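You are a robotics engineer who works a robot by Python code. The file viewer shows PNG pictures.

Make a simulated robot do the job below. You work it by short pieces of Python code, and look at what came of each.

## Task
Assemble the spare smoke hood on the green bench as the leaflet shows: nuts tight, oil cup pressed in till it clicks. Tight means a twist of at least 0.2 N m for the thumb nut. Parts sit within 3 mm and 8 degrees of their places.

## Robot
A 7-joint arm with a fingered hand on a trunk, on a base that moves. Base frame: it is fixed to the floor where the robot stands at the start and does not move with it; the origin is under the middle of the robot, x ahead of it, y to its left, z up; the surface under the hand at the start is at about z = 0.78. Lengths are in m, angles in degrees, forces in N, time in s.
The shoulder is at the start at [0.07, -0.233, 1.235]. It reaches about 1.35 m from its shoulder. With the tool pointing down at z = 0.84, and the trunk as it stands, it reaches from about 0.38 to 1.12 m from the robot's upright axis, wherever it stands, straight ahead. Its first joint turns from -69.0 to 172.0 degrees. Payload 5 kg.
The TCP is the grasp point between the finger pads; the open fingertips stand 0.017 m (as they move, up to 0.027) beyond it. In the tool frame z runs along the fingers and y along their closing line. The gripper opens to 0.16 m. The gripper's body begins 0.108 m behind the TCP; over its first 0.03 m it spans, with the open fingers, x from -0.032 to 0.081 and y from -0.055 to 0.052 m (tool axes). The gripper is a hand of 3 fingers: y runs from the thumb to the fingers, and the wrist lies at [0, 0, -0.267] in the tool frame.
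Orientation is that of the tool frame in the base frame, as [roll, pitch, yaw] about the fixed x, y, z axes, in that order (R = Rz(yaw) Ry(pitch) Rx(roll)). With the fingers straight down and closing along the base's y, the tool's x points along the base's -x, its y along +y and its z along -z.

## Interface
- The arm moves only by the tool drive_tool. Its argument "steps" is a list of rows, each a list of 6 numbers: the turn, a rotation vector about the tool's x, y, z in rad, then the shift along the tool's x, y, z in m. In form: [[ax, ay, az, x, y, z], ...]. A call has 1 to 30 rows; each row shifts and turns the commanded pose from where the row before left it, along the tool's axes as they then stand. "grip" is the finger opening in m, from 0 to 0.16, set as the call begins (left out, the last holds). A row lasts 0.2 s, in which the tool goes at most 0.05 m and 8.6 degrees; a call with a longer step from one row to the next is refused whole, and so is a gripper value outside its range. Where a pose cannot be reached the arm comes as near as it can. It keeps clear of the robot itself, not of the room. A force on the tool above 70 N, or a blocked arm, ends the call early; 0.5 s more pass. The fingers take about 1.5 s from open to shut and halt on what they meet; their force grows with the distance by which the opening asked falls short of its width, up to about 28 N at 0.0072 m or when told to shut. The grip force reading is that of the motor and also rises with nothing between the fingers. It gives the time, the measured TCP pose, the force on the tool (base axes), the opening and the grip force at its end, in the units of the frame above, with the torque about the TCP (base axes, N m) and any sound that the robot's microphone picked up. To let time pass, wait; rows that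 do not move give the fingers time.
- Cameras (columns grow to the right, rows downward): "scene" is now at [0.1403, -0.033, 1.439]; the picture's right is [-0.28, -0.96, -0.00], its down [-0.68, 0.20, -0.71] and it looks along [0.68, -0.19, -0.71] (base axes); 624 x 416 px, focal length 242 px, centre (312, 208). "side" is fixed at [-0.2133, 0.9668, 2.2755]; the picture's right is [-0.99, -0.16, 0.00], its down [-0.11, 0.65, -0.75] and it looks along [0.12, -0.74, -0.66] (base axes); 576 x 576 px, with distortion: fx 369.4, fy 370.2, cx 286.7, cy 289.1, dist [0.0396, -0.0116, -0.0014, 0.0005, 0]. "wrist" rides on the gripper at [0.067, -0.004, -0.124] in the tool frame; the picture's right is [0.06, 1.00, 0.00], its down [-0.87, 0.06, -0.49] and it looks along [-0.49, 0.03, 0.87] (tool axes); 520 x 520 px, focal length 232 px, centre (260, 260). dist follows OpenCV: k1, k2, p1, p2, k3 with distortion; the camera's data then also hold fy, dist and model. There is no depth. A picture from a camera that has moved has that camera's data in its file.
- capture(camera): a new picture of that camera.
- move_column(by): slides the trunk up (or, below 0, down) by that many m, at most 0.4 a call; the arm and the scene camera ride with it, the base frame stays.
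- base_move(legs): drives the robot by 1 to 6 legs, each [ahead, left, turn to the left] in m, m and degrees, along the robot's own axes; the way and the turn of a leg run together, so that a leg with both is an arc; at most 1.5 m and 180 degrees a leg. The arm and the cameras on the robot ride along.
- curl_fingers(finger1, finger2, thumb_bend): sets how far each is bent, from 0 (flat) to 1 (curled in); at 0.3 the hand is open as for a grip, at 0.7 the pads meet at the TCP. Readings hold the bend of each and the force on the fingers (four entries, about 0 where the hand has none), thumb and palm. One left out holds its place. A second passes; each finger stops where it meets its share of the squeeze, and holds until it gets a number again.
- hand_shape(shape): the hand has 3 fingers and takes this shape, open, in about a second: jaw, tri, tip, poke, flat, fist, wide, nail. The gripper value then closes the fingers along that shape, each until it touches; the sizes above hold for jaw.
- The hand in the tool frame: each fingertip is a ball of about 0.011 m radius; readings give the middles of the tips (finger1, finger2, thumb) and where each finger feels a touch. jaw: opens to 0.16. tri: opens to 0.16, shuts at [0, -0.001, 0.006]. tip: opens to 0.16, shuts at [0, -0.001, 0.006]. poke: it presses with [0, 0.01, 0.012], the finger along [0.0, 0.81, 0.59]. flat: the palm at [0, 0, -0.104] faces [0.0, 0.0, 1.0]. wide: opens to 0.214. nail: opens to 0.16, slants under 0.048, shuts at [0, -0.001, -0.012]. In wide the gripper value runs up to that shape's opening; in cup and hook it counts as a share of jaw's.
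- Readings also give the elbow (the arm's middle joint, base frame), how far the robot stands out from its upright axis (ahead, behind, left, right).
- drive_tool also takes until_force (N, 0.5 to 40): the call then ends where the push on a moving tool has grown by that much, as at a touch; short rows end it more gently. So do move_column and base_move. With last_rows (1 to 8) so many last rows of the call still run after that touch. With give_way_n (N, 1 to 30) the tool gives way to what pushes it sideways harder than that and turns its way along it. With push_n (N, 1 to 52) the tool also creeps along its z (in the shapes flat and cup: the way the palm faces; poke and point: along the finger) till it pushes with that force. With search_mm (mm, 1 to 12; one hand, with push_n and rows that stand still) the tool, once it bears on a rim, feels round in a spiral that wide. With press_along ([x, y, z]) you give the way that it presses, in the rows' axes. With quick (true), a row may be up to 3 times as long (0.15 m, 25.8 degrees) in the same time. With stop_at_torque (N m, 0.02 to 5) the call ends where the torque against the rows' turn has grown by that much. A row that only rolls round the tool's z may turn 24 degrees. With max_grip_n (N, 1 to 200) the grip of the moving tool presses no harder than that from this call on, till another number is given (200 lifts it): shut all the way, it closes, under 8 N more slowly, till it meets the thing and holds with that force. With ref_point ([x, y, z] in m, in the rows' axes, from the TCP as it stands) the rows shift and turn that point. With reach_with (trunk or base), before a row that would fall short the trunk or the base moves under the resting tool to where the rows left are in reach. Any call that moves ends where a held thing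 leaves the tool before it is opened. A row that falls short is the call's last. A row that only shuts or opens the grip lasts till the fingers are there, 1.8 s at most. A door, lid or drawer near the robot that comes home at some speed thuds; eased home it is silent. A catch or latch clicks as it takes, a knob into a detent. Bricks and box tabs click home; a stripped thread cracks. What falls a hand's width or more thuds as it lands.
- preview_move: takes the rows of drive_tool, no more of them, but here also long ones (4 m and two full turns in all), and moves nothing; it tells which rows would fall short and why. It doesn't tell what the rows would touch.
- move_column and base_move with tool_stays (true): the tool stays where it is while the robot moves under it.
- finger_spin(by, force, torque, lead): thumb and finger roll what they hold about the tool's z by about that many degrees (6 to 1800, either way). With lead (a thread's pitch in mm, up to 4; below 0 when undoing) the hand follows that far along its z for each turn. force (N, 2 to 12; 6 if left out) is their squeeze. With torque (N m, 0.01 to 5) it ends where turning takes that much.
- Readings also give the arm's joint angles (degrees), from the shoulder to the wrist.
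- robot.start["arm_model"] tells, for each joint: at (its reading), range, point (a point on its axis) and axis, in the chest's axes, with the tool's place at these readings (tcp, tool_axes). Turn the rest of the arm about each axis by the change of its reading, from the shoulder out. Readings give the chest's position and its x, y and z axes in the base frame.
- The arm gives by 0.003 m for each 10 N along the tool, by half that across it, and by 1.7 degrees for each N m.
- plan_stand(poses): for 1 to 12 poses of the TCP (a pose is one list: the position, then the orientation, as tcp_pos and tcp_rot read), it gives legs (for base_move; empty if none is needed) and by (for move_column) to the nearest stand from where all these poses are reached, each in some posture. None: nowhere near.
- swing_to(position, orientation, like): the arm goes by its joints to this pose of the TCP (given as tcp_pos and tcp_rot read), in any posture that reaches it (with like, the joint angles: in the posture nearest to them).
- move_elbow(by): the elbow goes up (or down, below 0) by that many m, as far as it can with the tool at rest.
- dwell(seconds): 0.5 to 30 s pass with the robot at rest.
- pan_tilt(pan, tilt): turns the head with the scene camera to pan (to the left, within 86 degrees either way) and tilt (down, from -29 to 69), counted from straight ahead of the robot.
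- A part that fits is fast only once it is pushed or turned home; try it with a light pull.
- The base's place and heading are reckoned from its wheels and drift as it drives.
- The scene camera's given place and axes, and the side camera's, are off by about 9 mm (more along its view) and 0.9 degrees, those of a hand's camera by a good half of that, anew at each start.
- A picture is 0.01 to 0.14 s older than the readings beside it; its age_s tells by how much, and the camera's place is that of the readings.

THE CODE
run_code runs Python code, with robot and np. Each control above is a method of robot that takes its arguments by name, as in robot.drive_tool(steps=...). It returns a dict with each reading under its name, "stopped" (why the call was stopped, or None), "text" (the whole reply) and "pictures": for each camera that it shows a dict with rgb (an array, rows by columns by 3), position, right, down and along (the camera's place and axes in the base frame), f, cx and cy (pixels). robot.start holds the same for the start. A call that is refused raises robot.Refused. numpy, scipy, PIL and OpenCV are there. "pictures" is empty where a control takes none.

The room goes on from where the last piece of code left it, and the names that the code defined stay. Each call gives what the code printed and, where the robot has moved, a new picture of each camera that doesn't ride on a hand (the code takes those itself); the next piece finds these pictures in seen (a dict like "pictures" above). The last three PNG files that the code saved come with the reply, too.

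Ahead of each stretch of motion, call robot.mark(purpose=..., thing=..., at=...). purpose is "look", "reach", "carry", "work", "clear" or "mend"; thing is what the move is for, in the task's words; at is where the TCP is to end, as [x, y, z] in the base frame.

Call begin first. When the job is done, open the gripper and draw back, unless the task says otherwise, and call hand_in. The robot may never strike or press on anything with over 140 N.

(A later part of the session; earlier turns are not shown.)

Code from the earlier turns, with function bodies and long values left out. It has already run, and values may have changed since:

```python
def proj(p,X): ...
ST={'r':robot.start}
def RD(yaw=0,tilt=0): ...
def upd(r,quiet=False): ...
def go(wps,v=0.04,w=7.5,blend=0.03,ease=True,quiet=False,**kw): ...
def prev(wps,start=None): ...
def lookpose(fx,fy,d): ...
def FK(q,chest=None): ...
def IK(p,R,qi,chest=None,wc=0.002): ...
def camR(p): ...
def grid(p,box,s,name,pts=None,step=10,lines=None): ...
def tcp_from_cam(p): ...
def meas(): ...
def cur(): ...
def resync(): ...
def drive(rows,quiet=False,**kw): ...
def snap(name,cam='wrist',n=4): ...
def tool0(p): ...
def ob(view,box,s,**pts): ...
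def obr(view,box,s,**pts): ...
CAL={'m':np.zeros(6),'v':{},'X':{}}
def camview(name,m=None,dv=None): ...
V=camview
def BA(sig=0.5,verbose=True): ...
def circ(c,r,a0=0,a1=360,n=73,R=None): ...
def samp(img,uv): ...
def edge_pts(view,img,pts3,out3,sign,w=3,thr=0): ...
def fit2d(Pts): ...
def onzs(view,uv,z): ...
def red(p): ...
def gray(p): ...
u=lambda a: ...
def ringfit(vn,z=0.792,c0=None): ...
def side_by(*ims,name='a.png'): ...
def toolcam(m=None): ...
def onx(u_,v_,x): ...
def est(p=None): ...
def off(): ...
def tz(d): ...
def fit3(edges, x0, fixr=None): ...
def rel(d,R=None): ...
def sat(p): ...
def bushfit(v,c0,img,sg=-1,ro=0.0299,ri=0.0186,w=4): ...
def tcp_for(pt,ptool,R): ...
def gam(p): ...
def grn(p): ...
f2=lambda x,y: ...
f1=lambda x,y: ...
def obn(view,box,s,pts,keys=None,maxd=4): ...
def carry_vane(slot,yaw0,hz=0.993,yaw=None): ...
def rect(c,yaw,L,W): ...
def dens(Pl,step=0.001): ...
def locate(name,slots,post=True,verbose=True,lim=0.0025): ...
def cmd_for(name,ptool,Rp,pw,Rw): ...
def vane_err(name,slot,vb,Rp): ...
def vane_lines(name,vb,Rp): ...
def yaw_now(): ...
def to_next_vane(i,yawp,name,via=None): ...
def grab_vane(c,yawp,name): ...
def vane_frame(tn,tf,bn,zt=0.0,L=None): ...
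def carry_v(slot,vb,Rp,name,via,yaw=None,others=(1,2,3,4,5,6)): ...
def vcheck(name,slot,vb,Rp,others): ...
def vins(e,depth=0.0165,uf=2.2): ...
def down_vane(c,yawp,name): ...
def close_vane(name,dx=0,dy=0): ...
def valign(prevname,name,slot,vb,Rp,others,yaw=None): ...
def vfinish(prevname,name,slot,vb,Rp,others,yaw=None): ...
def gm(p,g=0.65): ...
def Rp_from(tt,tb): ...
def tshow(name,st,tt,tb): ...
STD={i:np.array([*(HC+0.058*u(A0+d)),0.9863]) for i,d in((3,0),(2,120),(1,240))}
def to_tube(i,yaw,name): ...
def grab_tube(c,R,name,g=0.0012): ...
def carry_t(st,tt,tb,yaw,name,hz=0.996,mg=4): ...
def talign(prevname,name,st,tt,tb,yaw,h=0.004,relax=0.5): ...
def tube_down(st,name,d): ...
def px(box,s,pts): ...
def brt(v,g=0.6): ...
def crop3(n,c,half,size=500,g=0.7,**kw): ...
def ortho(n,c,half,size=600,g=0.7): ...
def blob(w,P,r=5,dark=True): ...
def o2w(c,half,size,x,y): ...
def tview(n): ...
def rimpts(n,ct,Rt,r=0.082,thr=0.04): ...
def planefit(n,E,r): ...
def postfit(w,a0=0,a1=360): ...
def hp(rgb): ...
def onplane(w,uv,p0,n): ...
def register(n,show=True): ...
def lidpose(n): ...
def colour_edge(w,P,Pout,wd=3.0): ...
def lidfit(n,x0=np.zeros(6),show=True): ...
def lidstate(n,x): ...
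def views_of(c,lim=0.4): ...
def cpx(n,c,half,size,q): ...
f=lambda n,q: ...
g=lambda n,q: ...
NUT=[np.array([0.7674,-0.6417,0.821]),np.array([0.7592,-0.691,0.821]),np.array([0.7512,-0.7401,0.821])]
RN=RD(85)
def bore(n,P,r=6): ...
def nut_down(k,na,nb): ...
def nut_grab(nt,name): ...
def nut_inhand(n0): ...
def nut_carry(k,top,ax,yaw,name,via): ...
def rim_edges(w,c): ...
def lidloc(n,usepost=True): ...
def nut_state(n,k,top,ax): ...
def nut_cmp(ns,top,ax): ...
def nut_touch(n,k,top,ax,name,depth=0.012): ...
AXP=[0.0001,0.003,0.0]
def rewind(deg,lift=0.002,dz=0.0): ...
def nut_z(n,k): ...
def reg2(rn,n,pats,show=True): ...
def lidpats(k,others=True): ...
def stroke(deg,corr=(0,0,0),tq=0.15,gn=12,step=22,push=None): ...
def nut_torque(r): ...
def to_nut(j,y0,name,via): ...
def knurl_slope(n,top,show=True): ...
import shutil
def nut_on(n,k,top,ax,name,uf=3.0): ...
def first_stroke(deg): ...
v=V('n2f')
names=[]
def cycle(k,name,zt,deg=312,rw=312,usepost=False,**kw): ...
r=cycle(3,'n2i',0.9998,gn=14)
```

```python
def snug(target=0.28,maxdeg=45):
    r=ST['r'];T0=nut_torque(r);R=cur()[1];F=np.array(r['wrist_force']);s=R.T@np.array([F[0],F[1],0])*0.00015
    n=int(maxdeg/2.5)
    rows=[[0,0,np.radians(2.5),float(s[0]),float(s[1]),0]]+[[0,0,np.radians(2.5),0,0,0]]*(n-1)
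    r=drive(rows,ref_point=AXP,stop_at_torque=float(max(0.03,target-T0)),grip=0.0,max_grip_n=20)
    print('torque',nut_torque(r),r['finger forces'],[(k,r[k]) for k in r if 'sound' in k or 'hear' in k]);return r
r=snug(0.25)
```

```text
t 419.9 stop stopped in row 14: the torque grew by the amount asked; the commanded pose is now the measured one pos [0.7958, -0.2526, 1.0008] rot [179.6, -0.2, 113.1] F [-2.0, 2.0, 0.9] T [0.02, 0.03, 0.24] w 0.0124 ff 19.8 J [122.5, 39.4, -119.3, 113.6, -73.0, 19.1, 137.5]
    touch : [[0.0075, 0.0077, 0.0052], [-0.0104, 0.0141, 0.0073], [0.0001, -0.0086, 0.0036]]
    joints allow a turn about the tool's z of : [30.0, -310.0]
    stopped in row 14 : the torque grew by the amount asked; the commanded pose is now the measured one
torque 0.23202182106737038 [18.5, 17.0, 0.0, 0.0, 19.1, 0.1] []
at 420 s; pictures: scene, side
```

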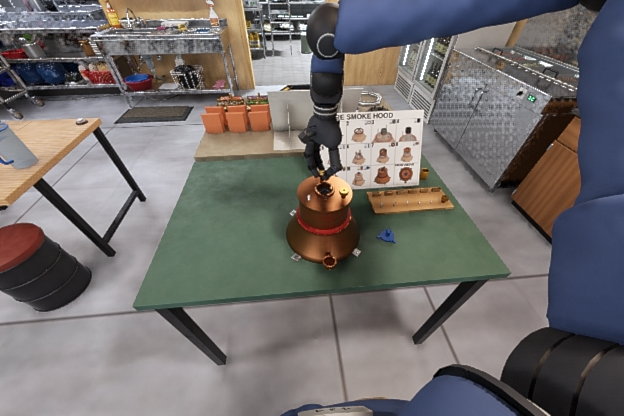

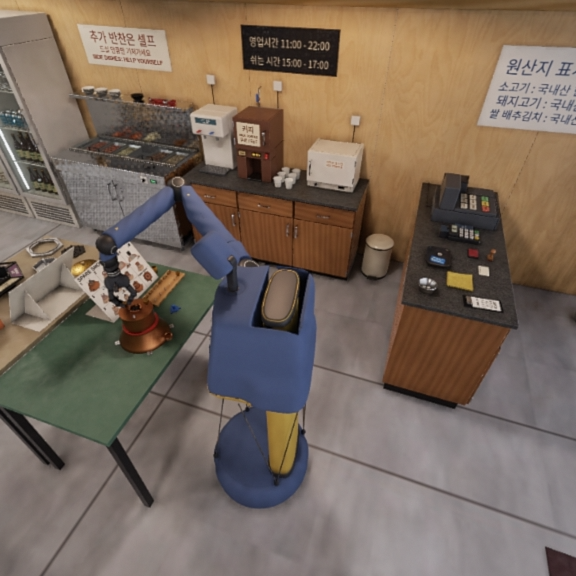

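```python
r=drive([[0,0,np.radians(2.5),0,0,0]]*7,ref_point=AXP,stop_at_torque=0.07)
print(nut_torque(r),r['finger forces'],r['fingertips'])
r=upd(robot.dwell(seconds=0.5));print(nut_torque(r))
snap('n2j');v=V('n2j');grid(brt(v,0.7),(200,180,340,320),6,'a.png');
```

```text
t 420.7 stop stopped in row 3: the torque grew by the amount asked; the commanded pose is now the measured one pos [0.796, -0.2523, 1.0007] rot [179.6, -0.3, 111.2] F [-1.9, 0.4, 1.5] T [-0.04, -0.02, 0.23] w 0.0127 ff 19.9 J [122.1, 39.6, -118.8, 113.5, -73.2, 19.1, 139.3]
    touch : [[0.0072, 0.008, 0.0049], [-0.0096, 0.0146, 0.0064], [0.0, -0.0094, 0.0038]]
    joints allow a turn about the tool's z of : [30.0, -310.0]
    stopped in row 3 : the torque grew by the amount asked; the commanded pose is now the measured one
0.2266575329676405 [16.9, 16.9, 0.0, 0.1, 19.6, 0.0] [[0.0147, 0.0092, 0.0052], [-0.0148, 0.0195, 0.0058], [-0.0001, -0.0177, 0.0041]]
t 421.2 stop None pos [0.796, -0.2523, 1.0007] rot [179.6, -0.3, 111.2] F [-2.3, -1.0, 1.0] T [-0.03, -0.04, 0.2] w 0.0127 ff 19.7 J [122.2, 39.6, -118.8, 113.5, -73.2, 19.1, 139.2]
    mean force : [-2.07, -1.1, 1.14]
    touch : [[0.0077, 0.0082, 0.0043], [-0.01, 0.0138, 0.0063], [0.0003, -0.0086, 0.0035]]
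0.2000514358269874
at 421 s; pictures: scene, side, a.png
```

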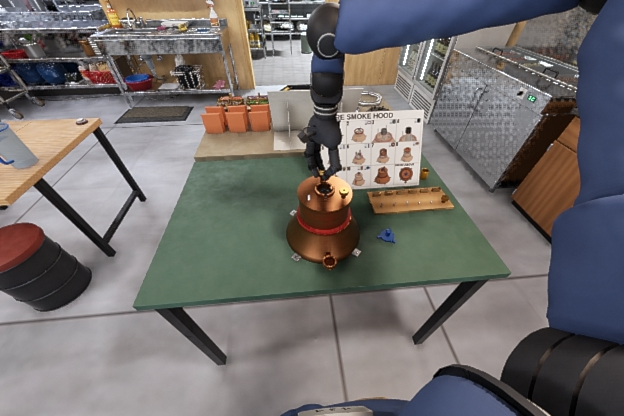

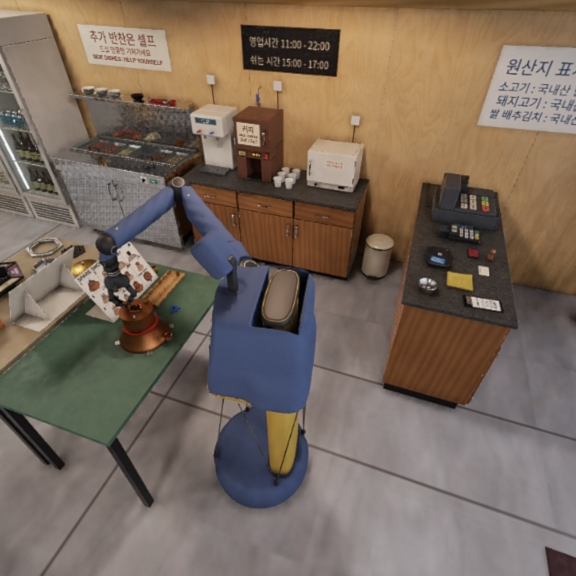

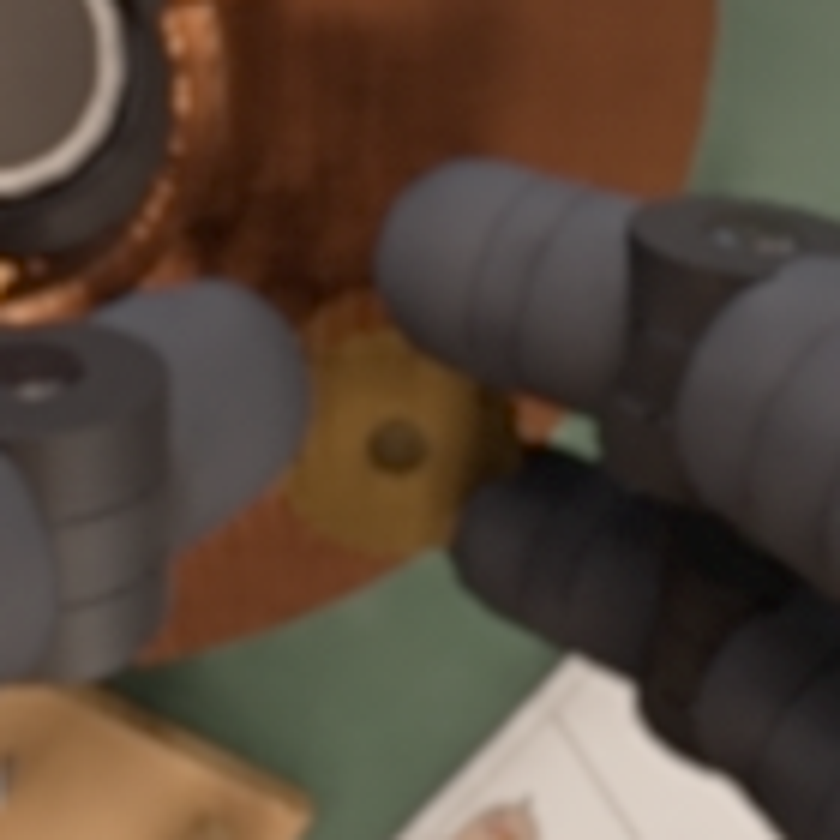

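```python
r=drive([[0,0,np.radians(2.0),0,0,0]]*4,ref_point=AXP,stop_at_torque=0.2)
print(nut_torque(r),r['finger forces'],r['fingertips'])
r=upd(robot.dwell(seconds=0.5));print(nut_torque(r),[l for l in r['text'].split('\n') if 'sound' in l or 'hear' in l])
```

```text
t 422.8 stop None pos [0.7953, -0.2506, 0.9985] rot [179.9, -0.2, 103.2] F [-1.7, 0.1, 1.0] T [-0.01, 0.0, 0.29] w 0.0124 ff 20.5 J [121.6, 39.6, -117.9, 113.4, -74.1, 19.0, 147.2]
    touch : [[0.0076, 0.0064, 0.0047], [-0.0115, 0.0142, 0.0061], [-0.002, -0.0086, 0.0042]]
    joints allow a turn about the tool's z of : [20.0, -320.0]
0.2883801450324464 [10.5, 16.5, 0.0, 0.1, 17.2, 0.1] [[0.0148, 0.0092, 0.005], [-0.0148, 0.0209, 0.0071], [-0.0001, -0.0177, 0.0041]]
t 423.3 stop None pos [0.7953, -0.2507, 0.9985] rot [180.0, -0.2, 103.2] F [-1.3, 0.4, -0.6] T [-0.01, -0.04, 0.25] w 0.0123 ff 19.4 J [121.6, 39.6, -117.9, 113.4, -74.1, 19.0, 147.3]
    mean force : [-0.91, 0.63, -0.39]
    touch : [[0.0085, 0.0058, 0.0053], [-0.0102, 0.0136, 0.0067], [-0.0019, -0.0092, 0.0031]]
0.24782370641598275 []
at 423 s; pictures: scene, side
```

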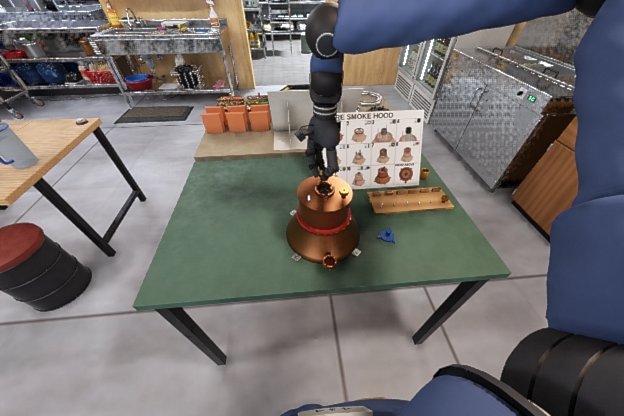

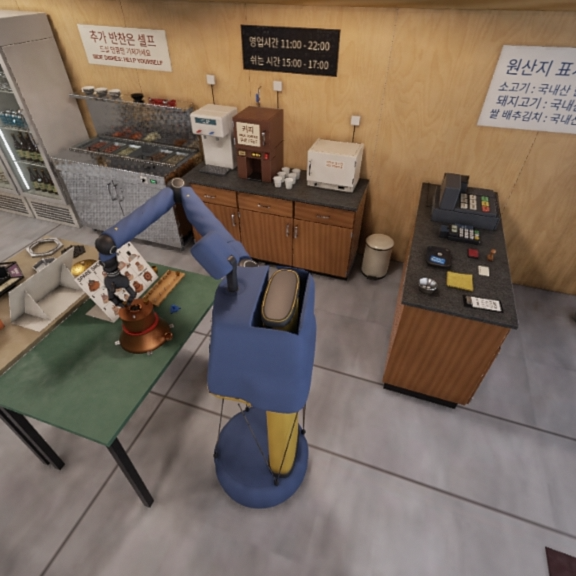

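```python
def release_nut():
    robot.mark(purpose='clear',thing='thumb nut',at=[*cur()[0][:2],1.04])
    drive([tz(-0.0005),tz(-0.002),tz(-0.004)],grip=0.028,quiet=True)
def to_nut(j,y0,name,via):
    release_nut()
    N=NUT[j];c=cur()[0]
    robot.mark(purpose='reach',thing='thumb nut',at=[N[0],N[1],0.823])
    yy=lambda f_:RD(y0+(85-y0)*f_)
    wps=[(c+[0,0,0.032],yy(0.02))]+[(p_,yy(f_)) for p_,f_ in via]+[((N[0]+0.002,N[1]+0.005,0.885),yy(0.98)),((N[0]+0.002,N[1],0.853),RN)]
    go(wps,v=0.042,w=8.3,blend=0.025,grip=0.042)
    p=snap(name);v=V(name);print(v['tool'][0],p['tips'])
    grid(brt(v,0.8),(160,130,360,330),5,'a.png',lines=[proj(v,circ(n_,0.013)) for n_ in NUT]);
to_nut(2,-76.8,'n3a',[((0.785,-0.39,1.035),0.3),((0.76,-0.64,0.96),0.74)])
```

```text
t 430.0 stop None pos [0.7506, -0.7431, 0.8545] rot [-179.7, 0.4, -95.4] F [-0.2, -0.8, 0.1] T [-0.01, -0.01, 0.03] w 0.0426 ff 0.1 J [122.2, 73.3, -134.1, 92.9, -76.0, 8.0, -67.6]
    joints allow a turn about the tool's z of : [240.0, -100.0]
   meas-cmd mm [-2.6 -3.   1.5] [ 0.37 -0.34 -0.4 ]
[ 0.75094 -0.74238  0.85428] [[ 0.0151  0.0325  0.0052]
 [-0.0145  0.0315  0.0068]
 [-0.0006 -0.0331  0.0042]]
at 430 s; pictures: scene, side, a.png
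```

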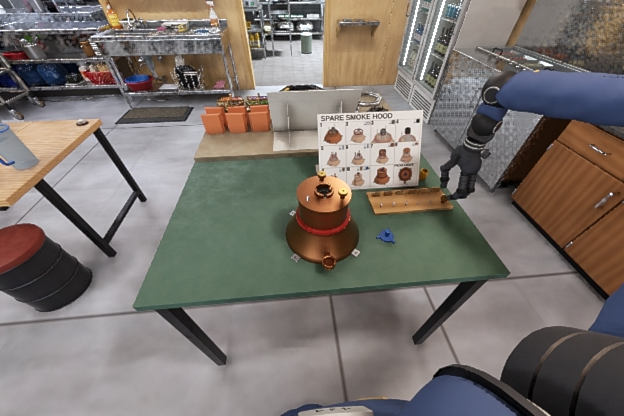

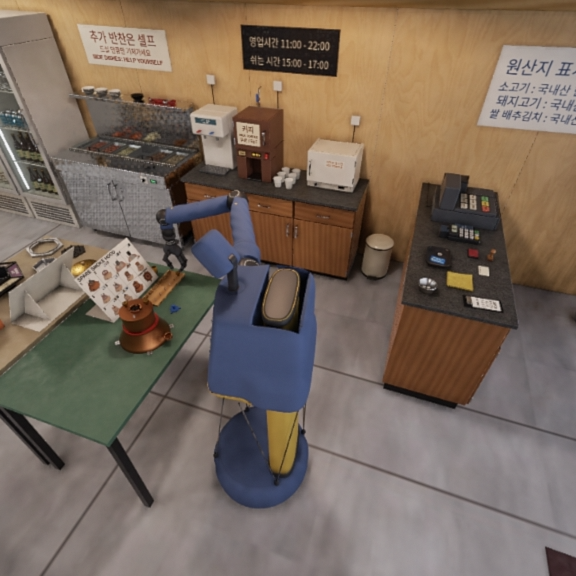

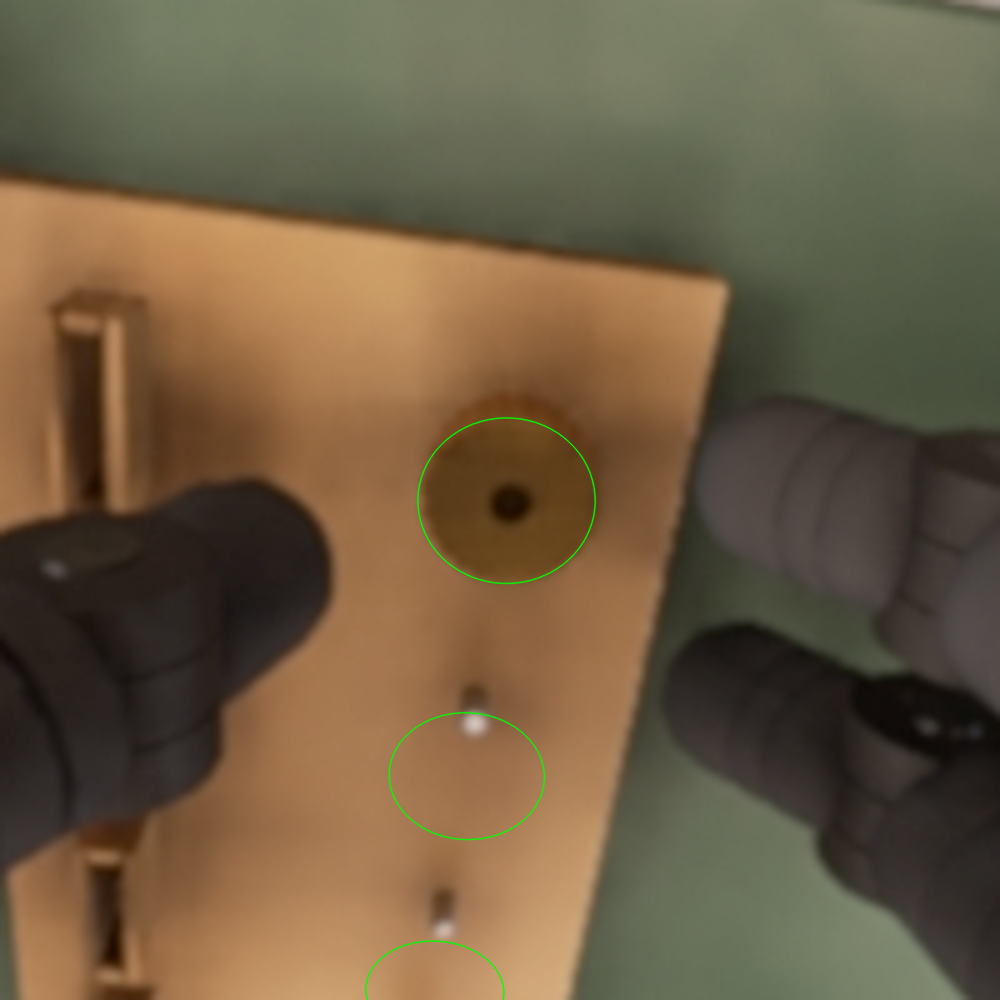

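```python
nt=nut_down(2,'n3a','n3b')
CARRY_AT=[*STD[2][:2],1.002]
if abs(nt[0])<0.003 and abs(nt[1]-0.0025)<0.003: 
    nut_grab(nt+np.array([0,-0.0005,0]),'n3c')
    top3,ax3=nut_inhand('n3c0');print(top3,ax3,knurl_slope('n3c0',top3),knurl_slope('n3c',top3))
    nut_cmp(['n3b','n3c0','n3c'],top3,ax3)
```

```text
nut [ 0.75048 -0.74001  0.821  ]
t 431.3 stop None pos [0.752, -0.7412, 0.8207] rot [-179.8, 0.4, -95.5] F [-0.1, 0.3, -1.1] T [0.01, 0.0, 0.04] w 0.0332 ff 0.1 J [115.4, 73.6, -129.5, 92.1, -74.4, 6.3, -67.6]
    joints allow a turn about the tool's z of : [240.0, -100.0]
   meas-cmd mm [-1.8 -2.4 -1. ] [ 0.38 -0.24 -0.5 ]
tcp [ 0.75339 -0.7409   0.82084] nut in tool [ 0.42  1.78 -0.17] [[ 0.0145  0.0268  0.0059]
 [-0.0157  0.0268  0.0064]
 [-0.0001 -0.0278  0.0052]]
t 432.4 stop None pos [0.7538, -0.7397, 0.8233] rot [-179.8, 0.4, -95.4] F [0.1, -0.6, -0.5] T [-0.02, 0.0, -0.05] w 0.0179 ff 10.0 J [115.5, 73.5, -129.4, 91.9, -74.5, 6.4, -67.8]
    mean force : [-0.03, -0.01, 0.2]
    touch : [[0.0079, 0.0151, 0.0056], [-0.0105, 0.0118, 0.0055], [0.0013, -0.0095, 0.0041]]
    joints allow a turn about the tool's z of : [240.0, -100.0]
   meas-cmd mm [-1.2 -0.2  0.2] [ 0.38 -0.24 -0.4 ]
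[[0.0156, 0.0184, 0.0055], [-0.0148, 0.0189, 0.0054], [-0.0009, -0.0181, 0.0039]] [3.3, 4.8, 0.0, 0.0, 6.9, 0.0] [[0.0079, 0.0151, 0.0056], [-0.0105, 0.0118, 0.0055], [0.0013, -0.0095, 0.0041]]
t 433.7 stop None pos [0.7515, -0.7406, 0.8568] rot [-179.7, 0.4, -95.4] F [-0.3, 0.0, -0.5] T [-0.03, -0.03, 0.0] w 0.0177 ff 9.3 J [117.8, 74.2, -127.8, 92.5, -78.3, 6.7, -68.0]
    touch : [[0.008, 0.0138, 0.0048], [-0.0103, 0.0118, 0.005], [0.0016, -0.0089, 0.0049]]
    joints allow a turn about the tool's z of : [240.0, -100.0]
   meas-cmd mm [-3.5 -1.1 -0.3] [ 0.37 -0.34 -0.4 ]
[[0.0156, 0.0184, 0.0055], [-0.0148, 0.0189, 0.0054], [-0.0009, -0.0181, 0.0039]] [3.3, 4.9, 0.0, 0.0, 6.7, 0.0] [[0.008, 0.0138, 0.0048], [-0.0103, 0.0118, 0.005], [0.0016, -0.0089, 0.0049]]
[-0.00077  0.00465  0.00231] [0.00655 0.00407 0.99997] [ 0.97263 -0.05   ] [ 0.89158 -0.05   ]
at 434 s; pictures: scene, side, a.png
```

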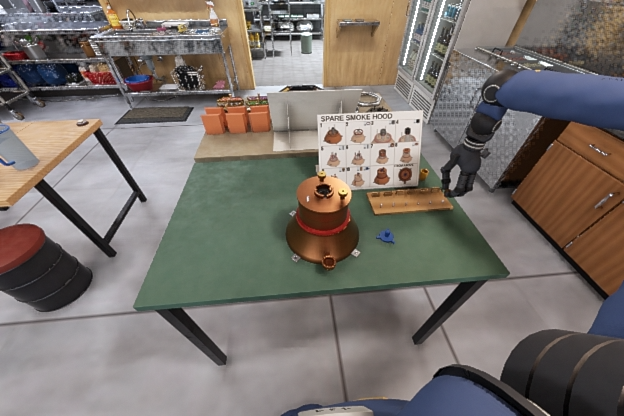

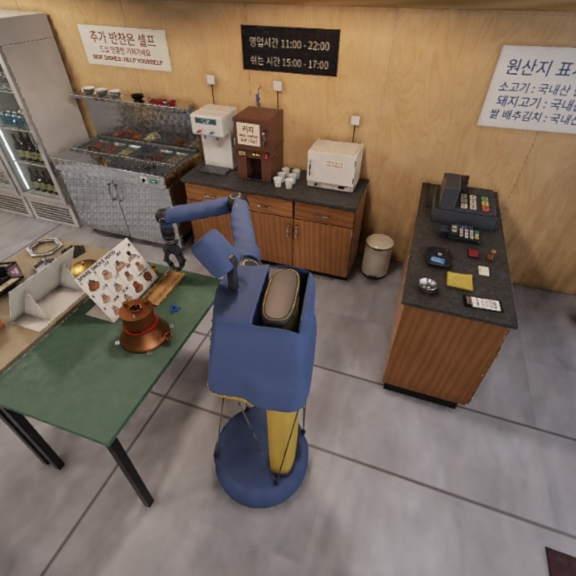

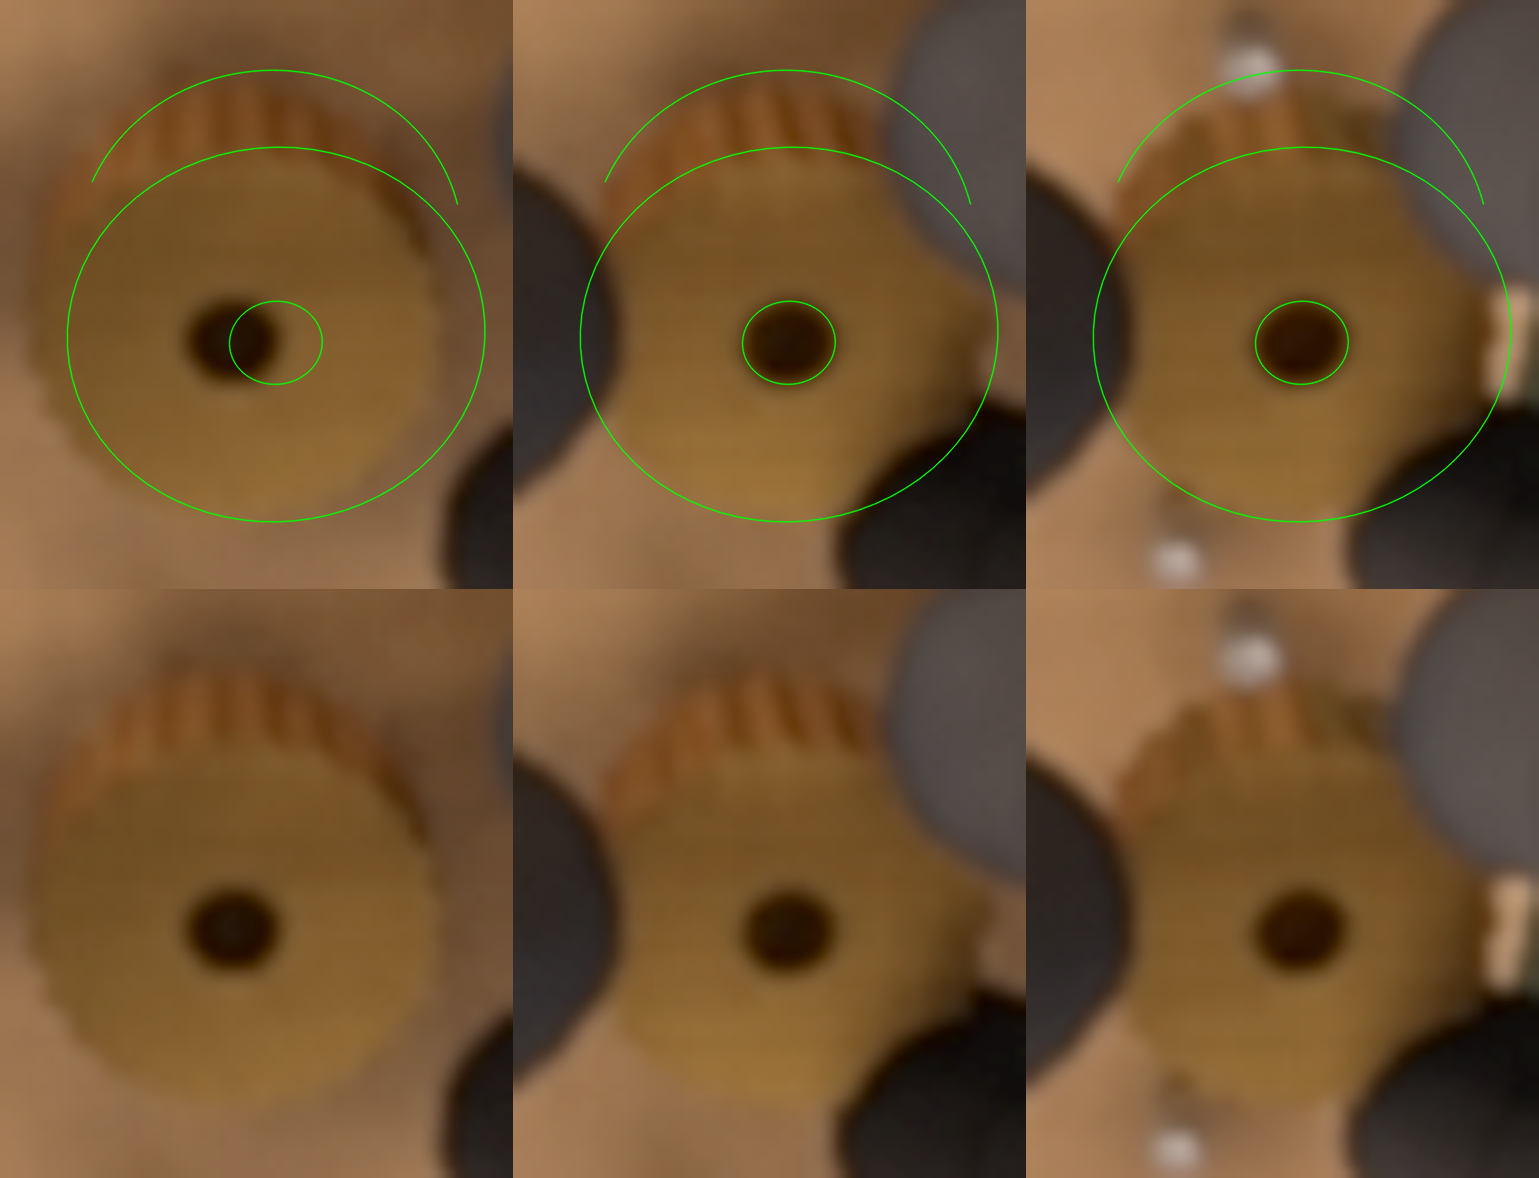

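```python
top3=top3+[0.0,-0.0002,0];ax3=np.array([-0.015,-0.05,1.]);ax3/=np.linalg.norm(ax3)
nut_carry(2,top3,ax3,228,'n3d',[((0.752,-0.63,0.95),0.25),((0.745,-0.42,1.05),0.60),((0.733,-0.25,1.052),0.87)])
lidloc('n3d',False);print(knurl_slope('n3d',top3))
shutil.copy('a.png','b.png')
d=nut_state('n3d',2,top3,ax3)
```

```text
t 438.2 stop None pos [0.7214, -0.1849, 1.0276] rot [-179.7, -0.3, 47.6] F [0.5, 0.1, -0.8] T [-0.02, -0.06, 0.0] w 0.0164 ff 10.3 J [129.3, 34.6, -121.0, 123.3, -66.8, 22.4, -143.0]
    touch : [[0.0076, 0.0135, 0.0048], [-0.0111, 0.0117, 0.0061], [0.0018, -0.0091, 0.0053]]
    joints allow a turn about the tool's z of : [310.0, -30.0]
   meas-cmd mm [-1.7  1.9  1. ] [ 0.42  0.02 -0.4 ]
[[0.0146, 0.0184, 0.0068], [-0.0154, 0.0179, 0.0059], [0.0001, -0.0188, 0.0043]] [3.5, 4.6, 0.0, 0.0, 6.7, 0.1] [[0.0076, 0.0135, 0.0048], [-0.0111, 0.0117, 0.0061], [0.0018, -0.0091, 0.0053]]
[ 0.72252 -0.18466  1.02752]
lidloc n3d [ 0.02  0.22 -0.42] 40 0.22
[ 0.53164 -0.21   ]
nut bottom - stud top mm [-0.55  2.6  11.5 ] axis [-0.0464  0.0299 -0.9985]
at 438 s; pictures: scene, side, b.png, a.png
```

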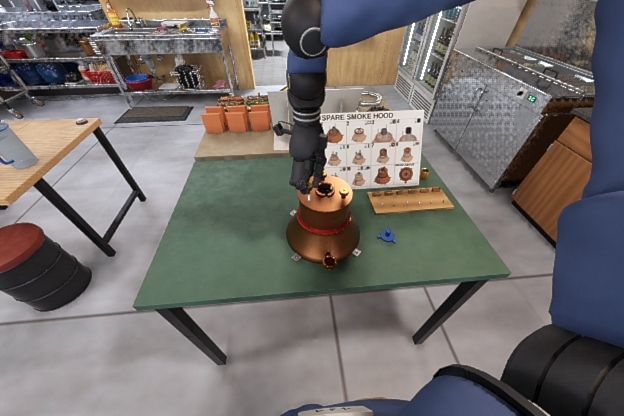

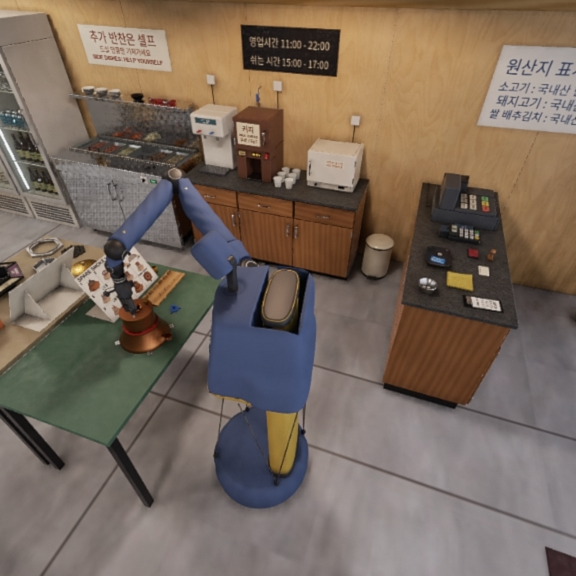

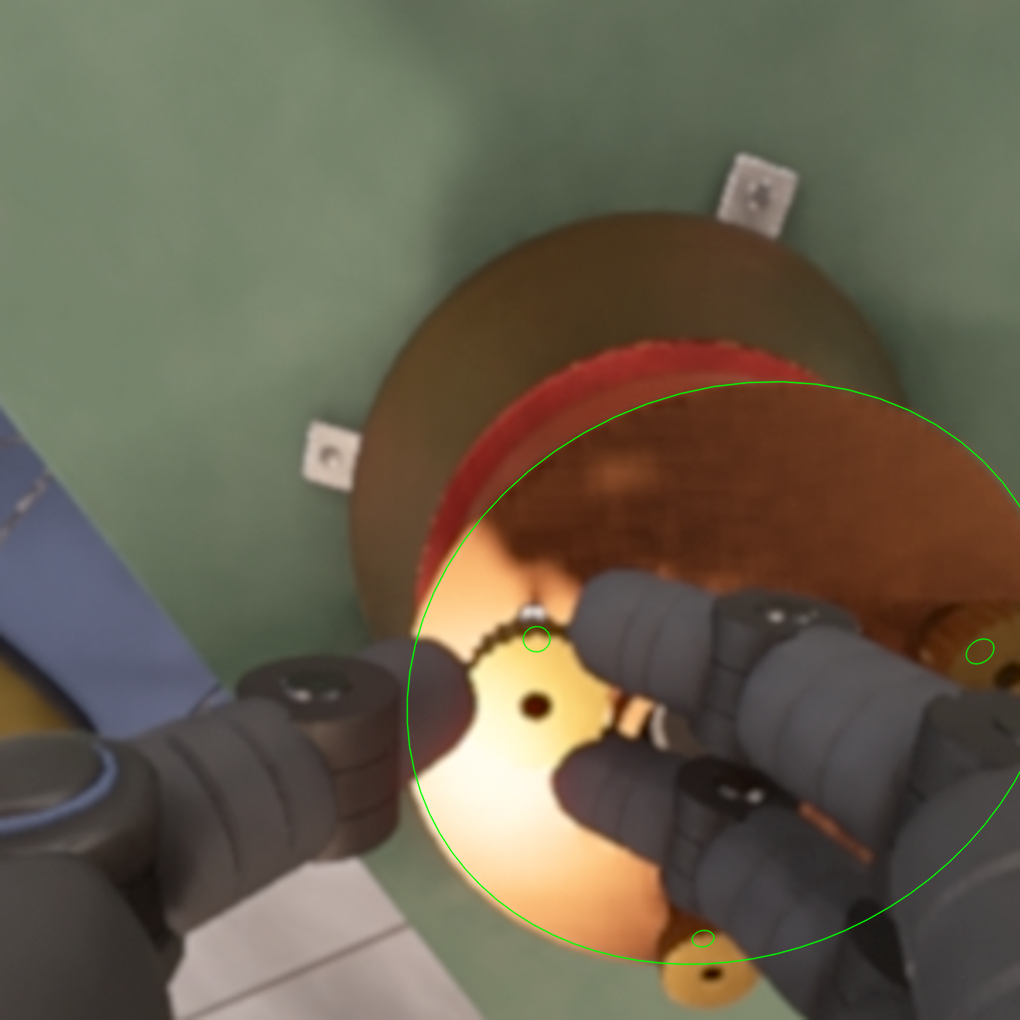

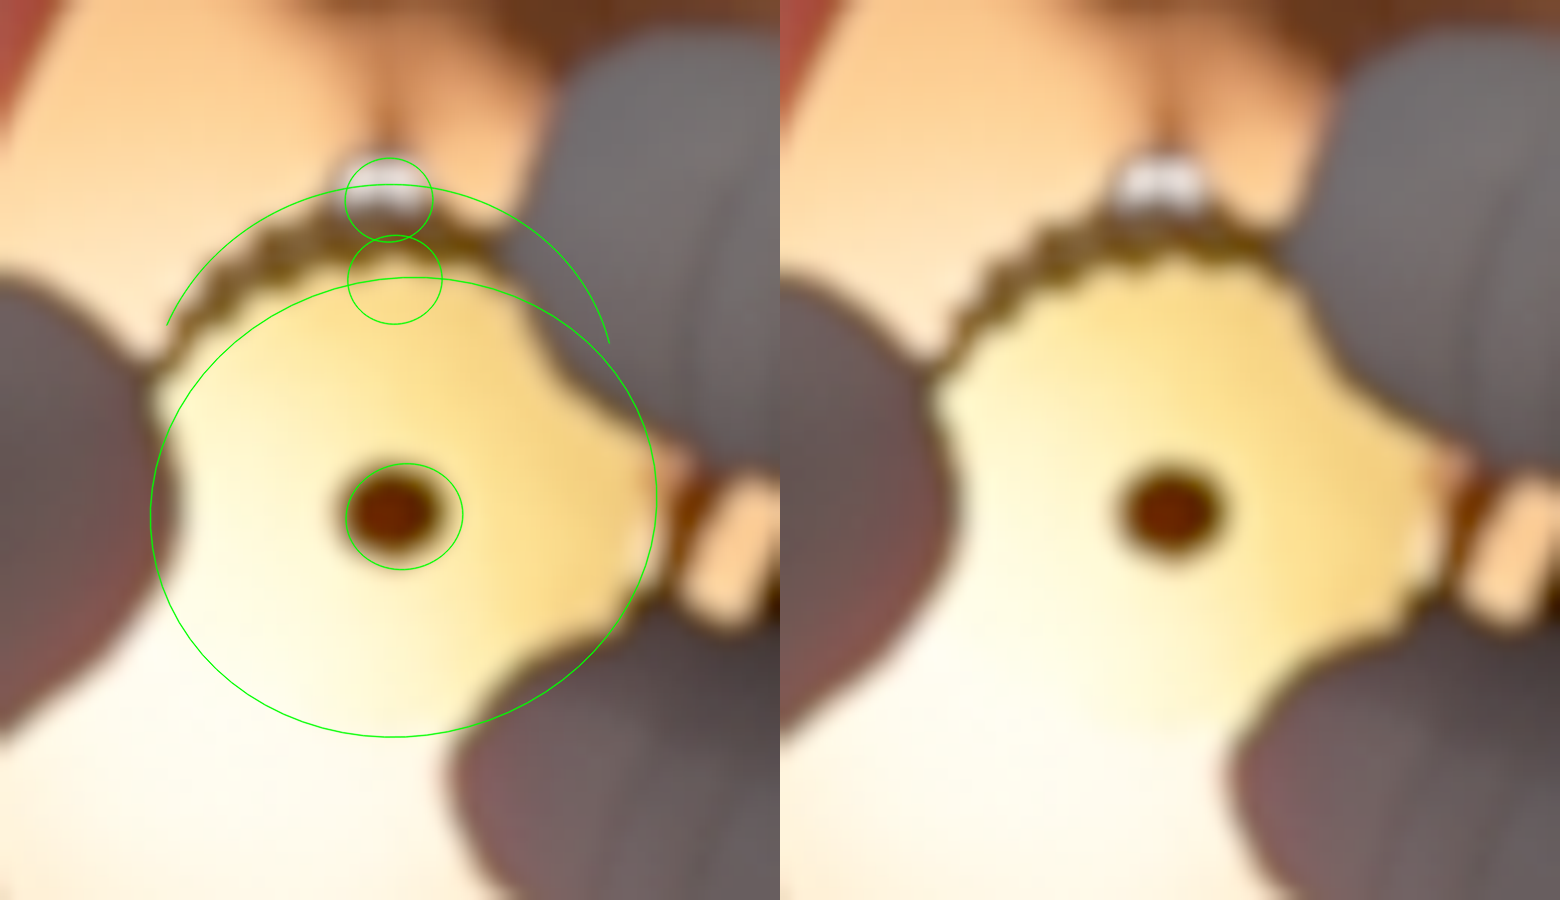

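```python
R=V('n3d')['tool'][1];CAL['v']['n3d'][:3]-=R@np.array([0,-0.0004,0])
top3=top3+[0.0002,-0.0007,0];ax3=np.array([-0.015,-0.035,1.]);ax3/=np.linalg.norm(ax3)
d=nut_on('n3d',2,top3,ax3,'n3e')
```

```text
[-0.00034  0.00268  0.01149]
t 440.2 stop stopped in row 4: the force on the tool changed by as much as was asked; the commanded pose now lies on the row's line, as far along as the tool got pos [0.725, -0.1897, 1.0149] rot [-179.7, -0.4, 47.4] F [-0.1, -0.2, -0.2] T [0.03, -0.05, -0.02] w 0.0163 ff 9.9 J [128.3, 35.0, -121.5, 123.2, -66.6, 21.1, -143.5]
    touch : [[0.0081, 0.0132, 0.0064], [-0.0101, 0.0115, 0.0063], [0.0017, -0.0094, 0.006]]
    joints allow a turn about the tool's z of : [310.0, -30.0]
    stopped in row 4 : the force on the tool changed by as much as was asked; the commanded pose now lies on the row's line, as far along as the tool got
[[0.0146, 0.0184, 0.0068], [-0.0154, 0.0179, 0.0059], [0.0001, -0.0179, 0.0034]] [3.8, 4.7, 0.1, 0.0, 6.8, 0.1] [[0.0081, 0.0132, 0.0064], [-0.0101, 0.0115, 0.0063], [0.0017, -0.0094, 0.006]]
lidloc n3e [0.37 0.44 0.23] 35 0.16
nut bottom - stud top mm [ 3.06 -1.89 -0.25] axis [ 0.0018  0.0078 -1.    ]
at 440 s; pictures: scene, side, a.png
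```

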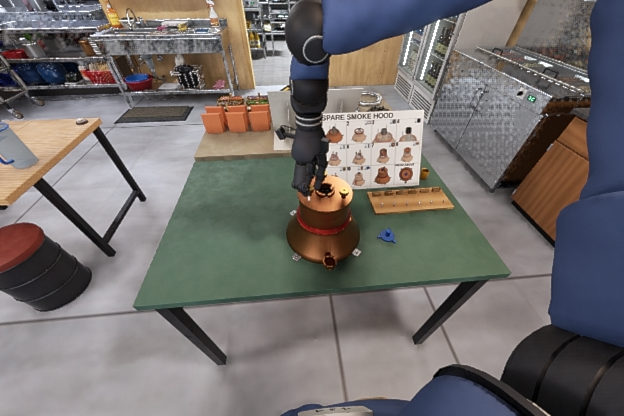

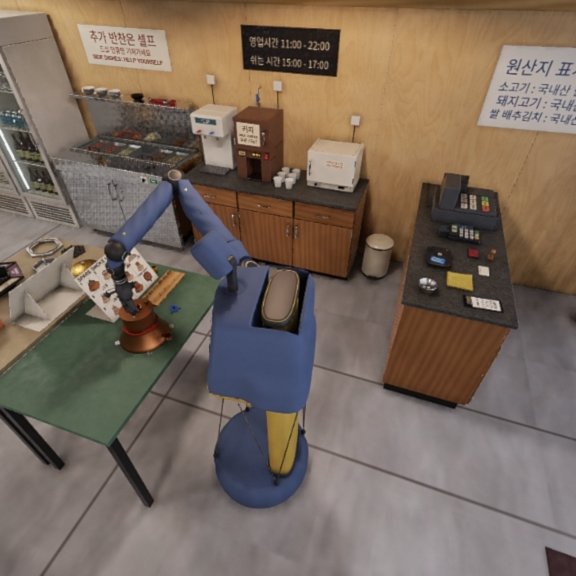

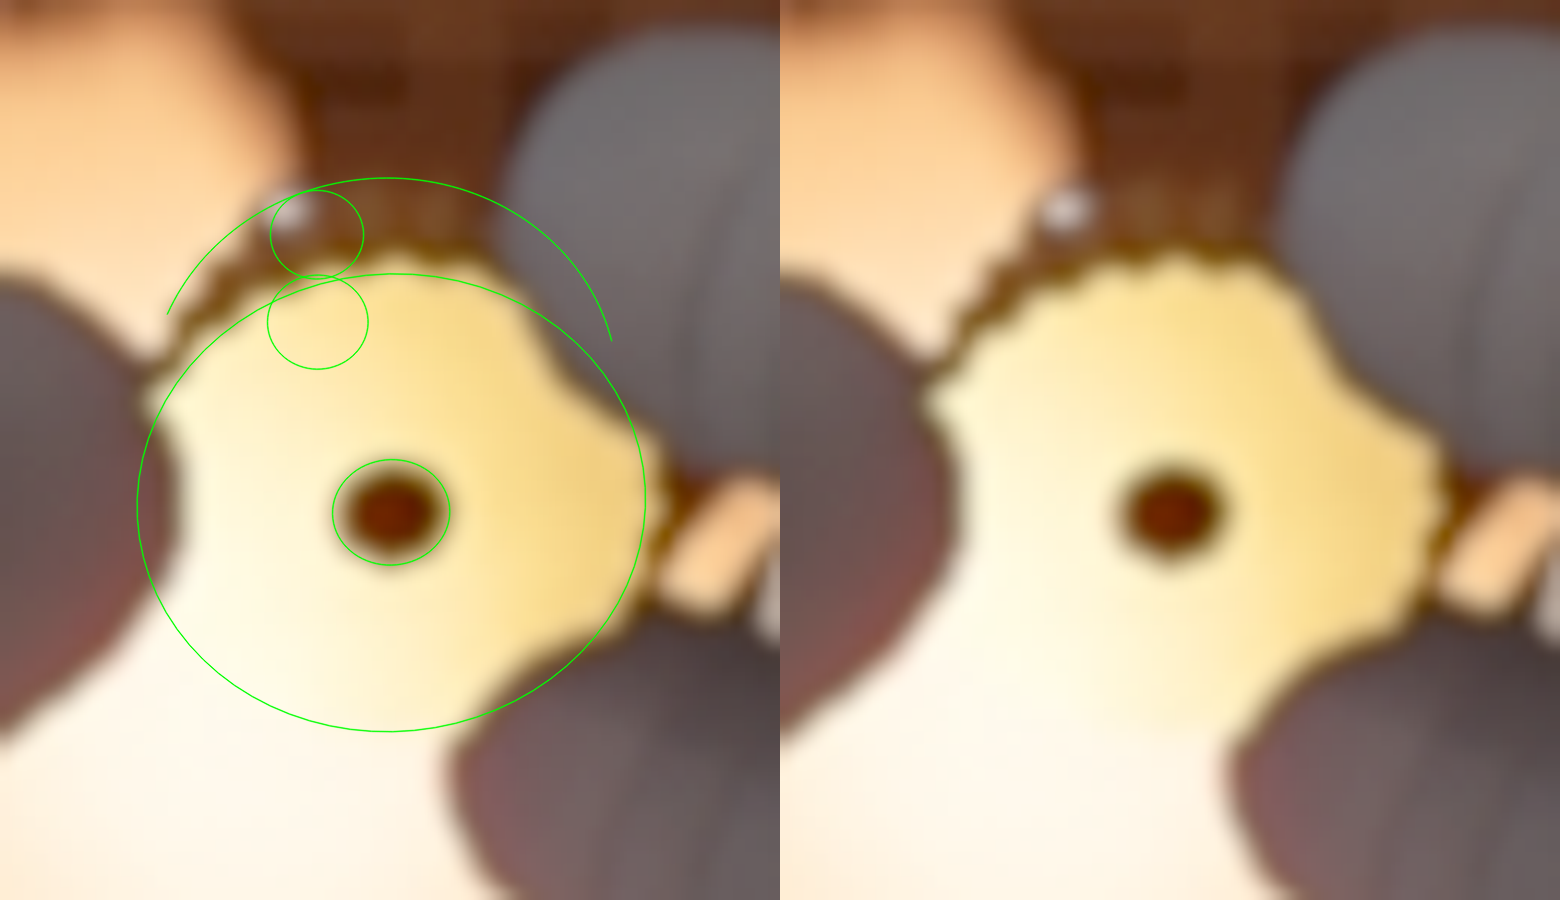

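```python
R=V('n3e')['tool'][1];CAL['v']['n3e'][:3]-=R@np.array([0,-0.0004,0])
t,R=V('n3e')['tool'];d=t+R@(top3+ax3*0.027)-STD[2];print(d)
r=go([rel([-d[0],-d[1],0.0005])],v=0.002,ease=False)
snap('n3f',n=6);lidloc('n3f',False);CAL['v']['n3f'][:3]-=R@np.array([0,-0.0004,0]);d=nut_state('n3f',2,top3,ax3)
```

```text
[ 0.00239 -0.00182 -0.00023]
t 440.9 stop None pos [0.7205, -0.1886, 1.0151] rot [-179.7, -0.4, 47.5] F [-0.8, 0.2, -0.4] T [-0.05, 0.0, 0.0] w 0.0163 ff 10.1 J [128.3, 35.0, -121.3, 123.6, -66.6, 21.1, -143.1]
    touch : [[0.008, 0.013, 0.0048], [-0.0103, 0.0113, 0.0055], [0.0018, -0.0091, 0.0049]]
    joints allow a turn about the tool's z of : [310.0, -30.0]
   meas-cmd mm [-2.1 -0.7 -0.3] [ 0.  -0.   0.1]
lidloc n3f [0.14 0.2  0.17] 36 0.17
nut bottom - stud top mm [-0.82 -0.5  -0.34] axis [-0.0335  0.0199 -0.9992]
at 441 s; pictures: scene, side, a.png
```

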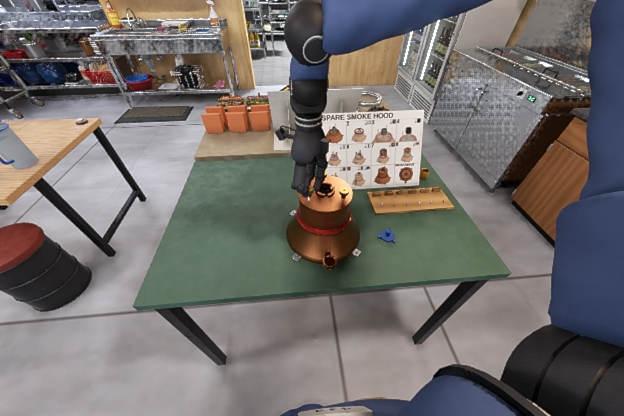

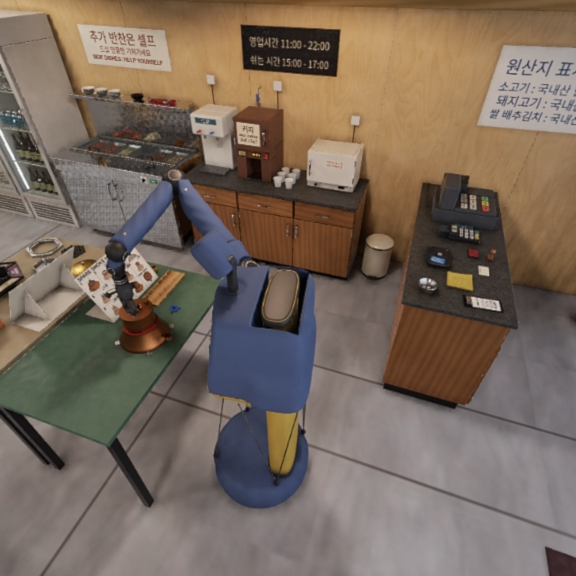

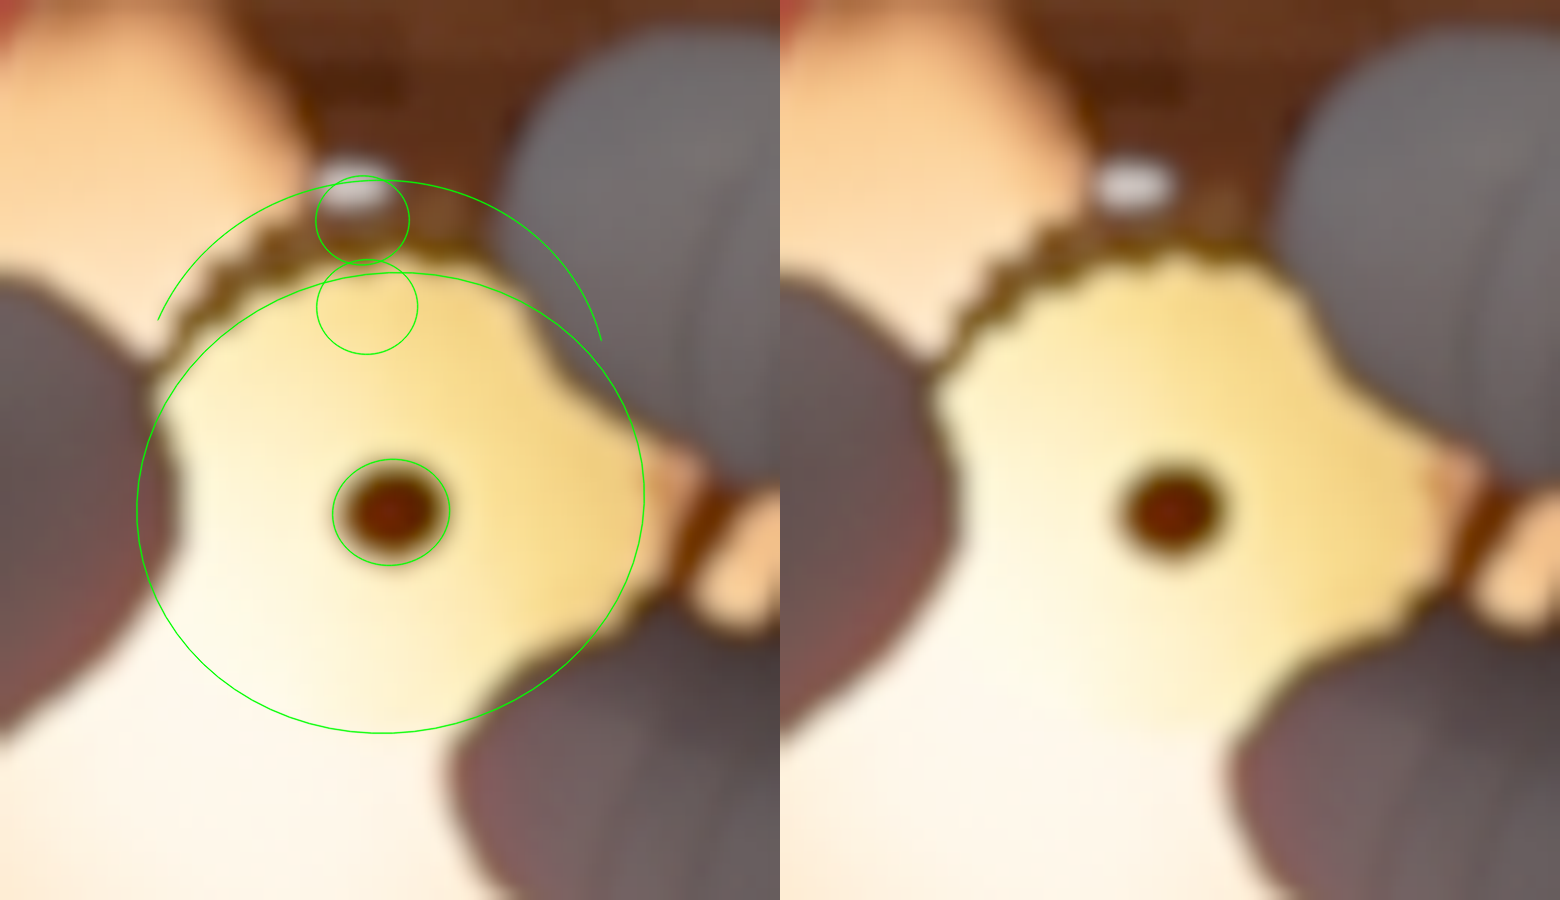

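```python
r=go([rel([0.0002,0.0006,-0.003]),rel([0.0,0.0010,-0.016])],v=0.0025,ease=False,blend=0,until_force=3.0)
print(r['fingertips'],r['finger forces'],r.get('touch'))
snap('n3g',n=6);lidloc('n3g',False);d=nut_state('n3g',2,top3,np.array([0,0,1.]))
```

```text
t 442.6 stop stopped in row 6: the force on the tool changed by as much as was asked; the commanded pose now lies on the row's line, as far along as the tool got pos [0.7225, -0.188, 1.0049] rot [-179.8, -0.2, 47.4] F [-2.0, -0.1, -0.6] T [-0.02, -0.01, -0.01] w 0.0159 ff 10.0 J [127.4, 34.9, -121.4, 123.6, -66.3, 20.1, -142.9]
    touch : [[0.0077, 0.0118, 0.0052], [-0.011, 0.0095, 0.0067], [0.0019, -0.01, 0.0052]]
    joints allow a turn about the tool's z of : [310.0, -30.0]
    stopped in row 6 : the force on the tool changed by as much as was asked; the commanded pose now lies on the row's line, as far along as the tool got
[[0.0147, 0.0164, 0.0049], [-0.015, 0.0169, 0.0066], [0.0, -0.0187, 0.0048]] [3.6, 5.1, 0.1, 0.1, 7.4, 0.0] [[0.0077, 0.0118, 0.0052], [-0.011, 0.0095, 0.0067], [0.0019, -0.01, 0.0052]]
lidloc n3g [-0.17  0.08 -0.37] 40 0.21
nut bottom - stud top mm [ -0.13   0.02 -10.81] axis [ 0.0006  0.0056 -1.    ]
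at 443 s; pictures: scene, side, a.png
```

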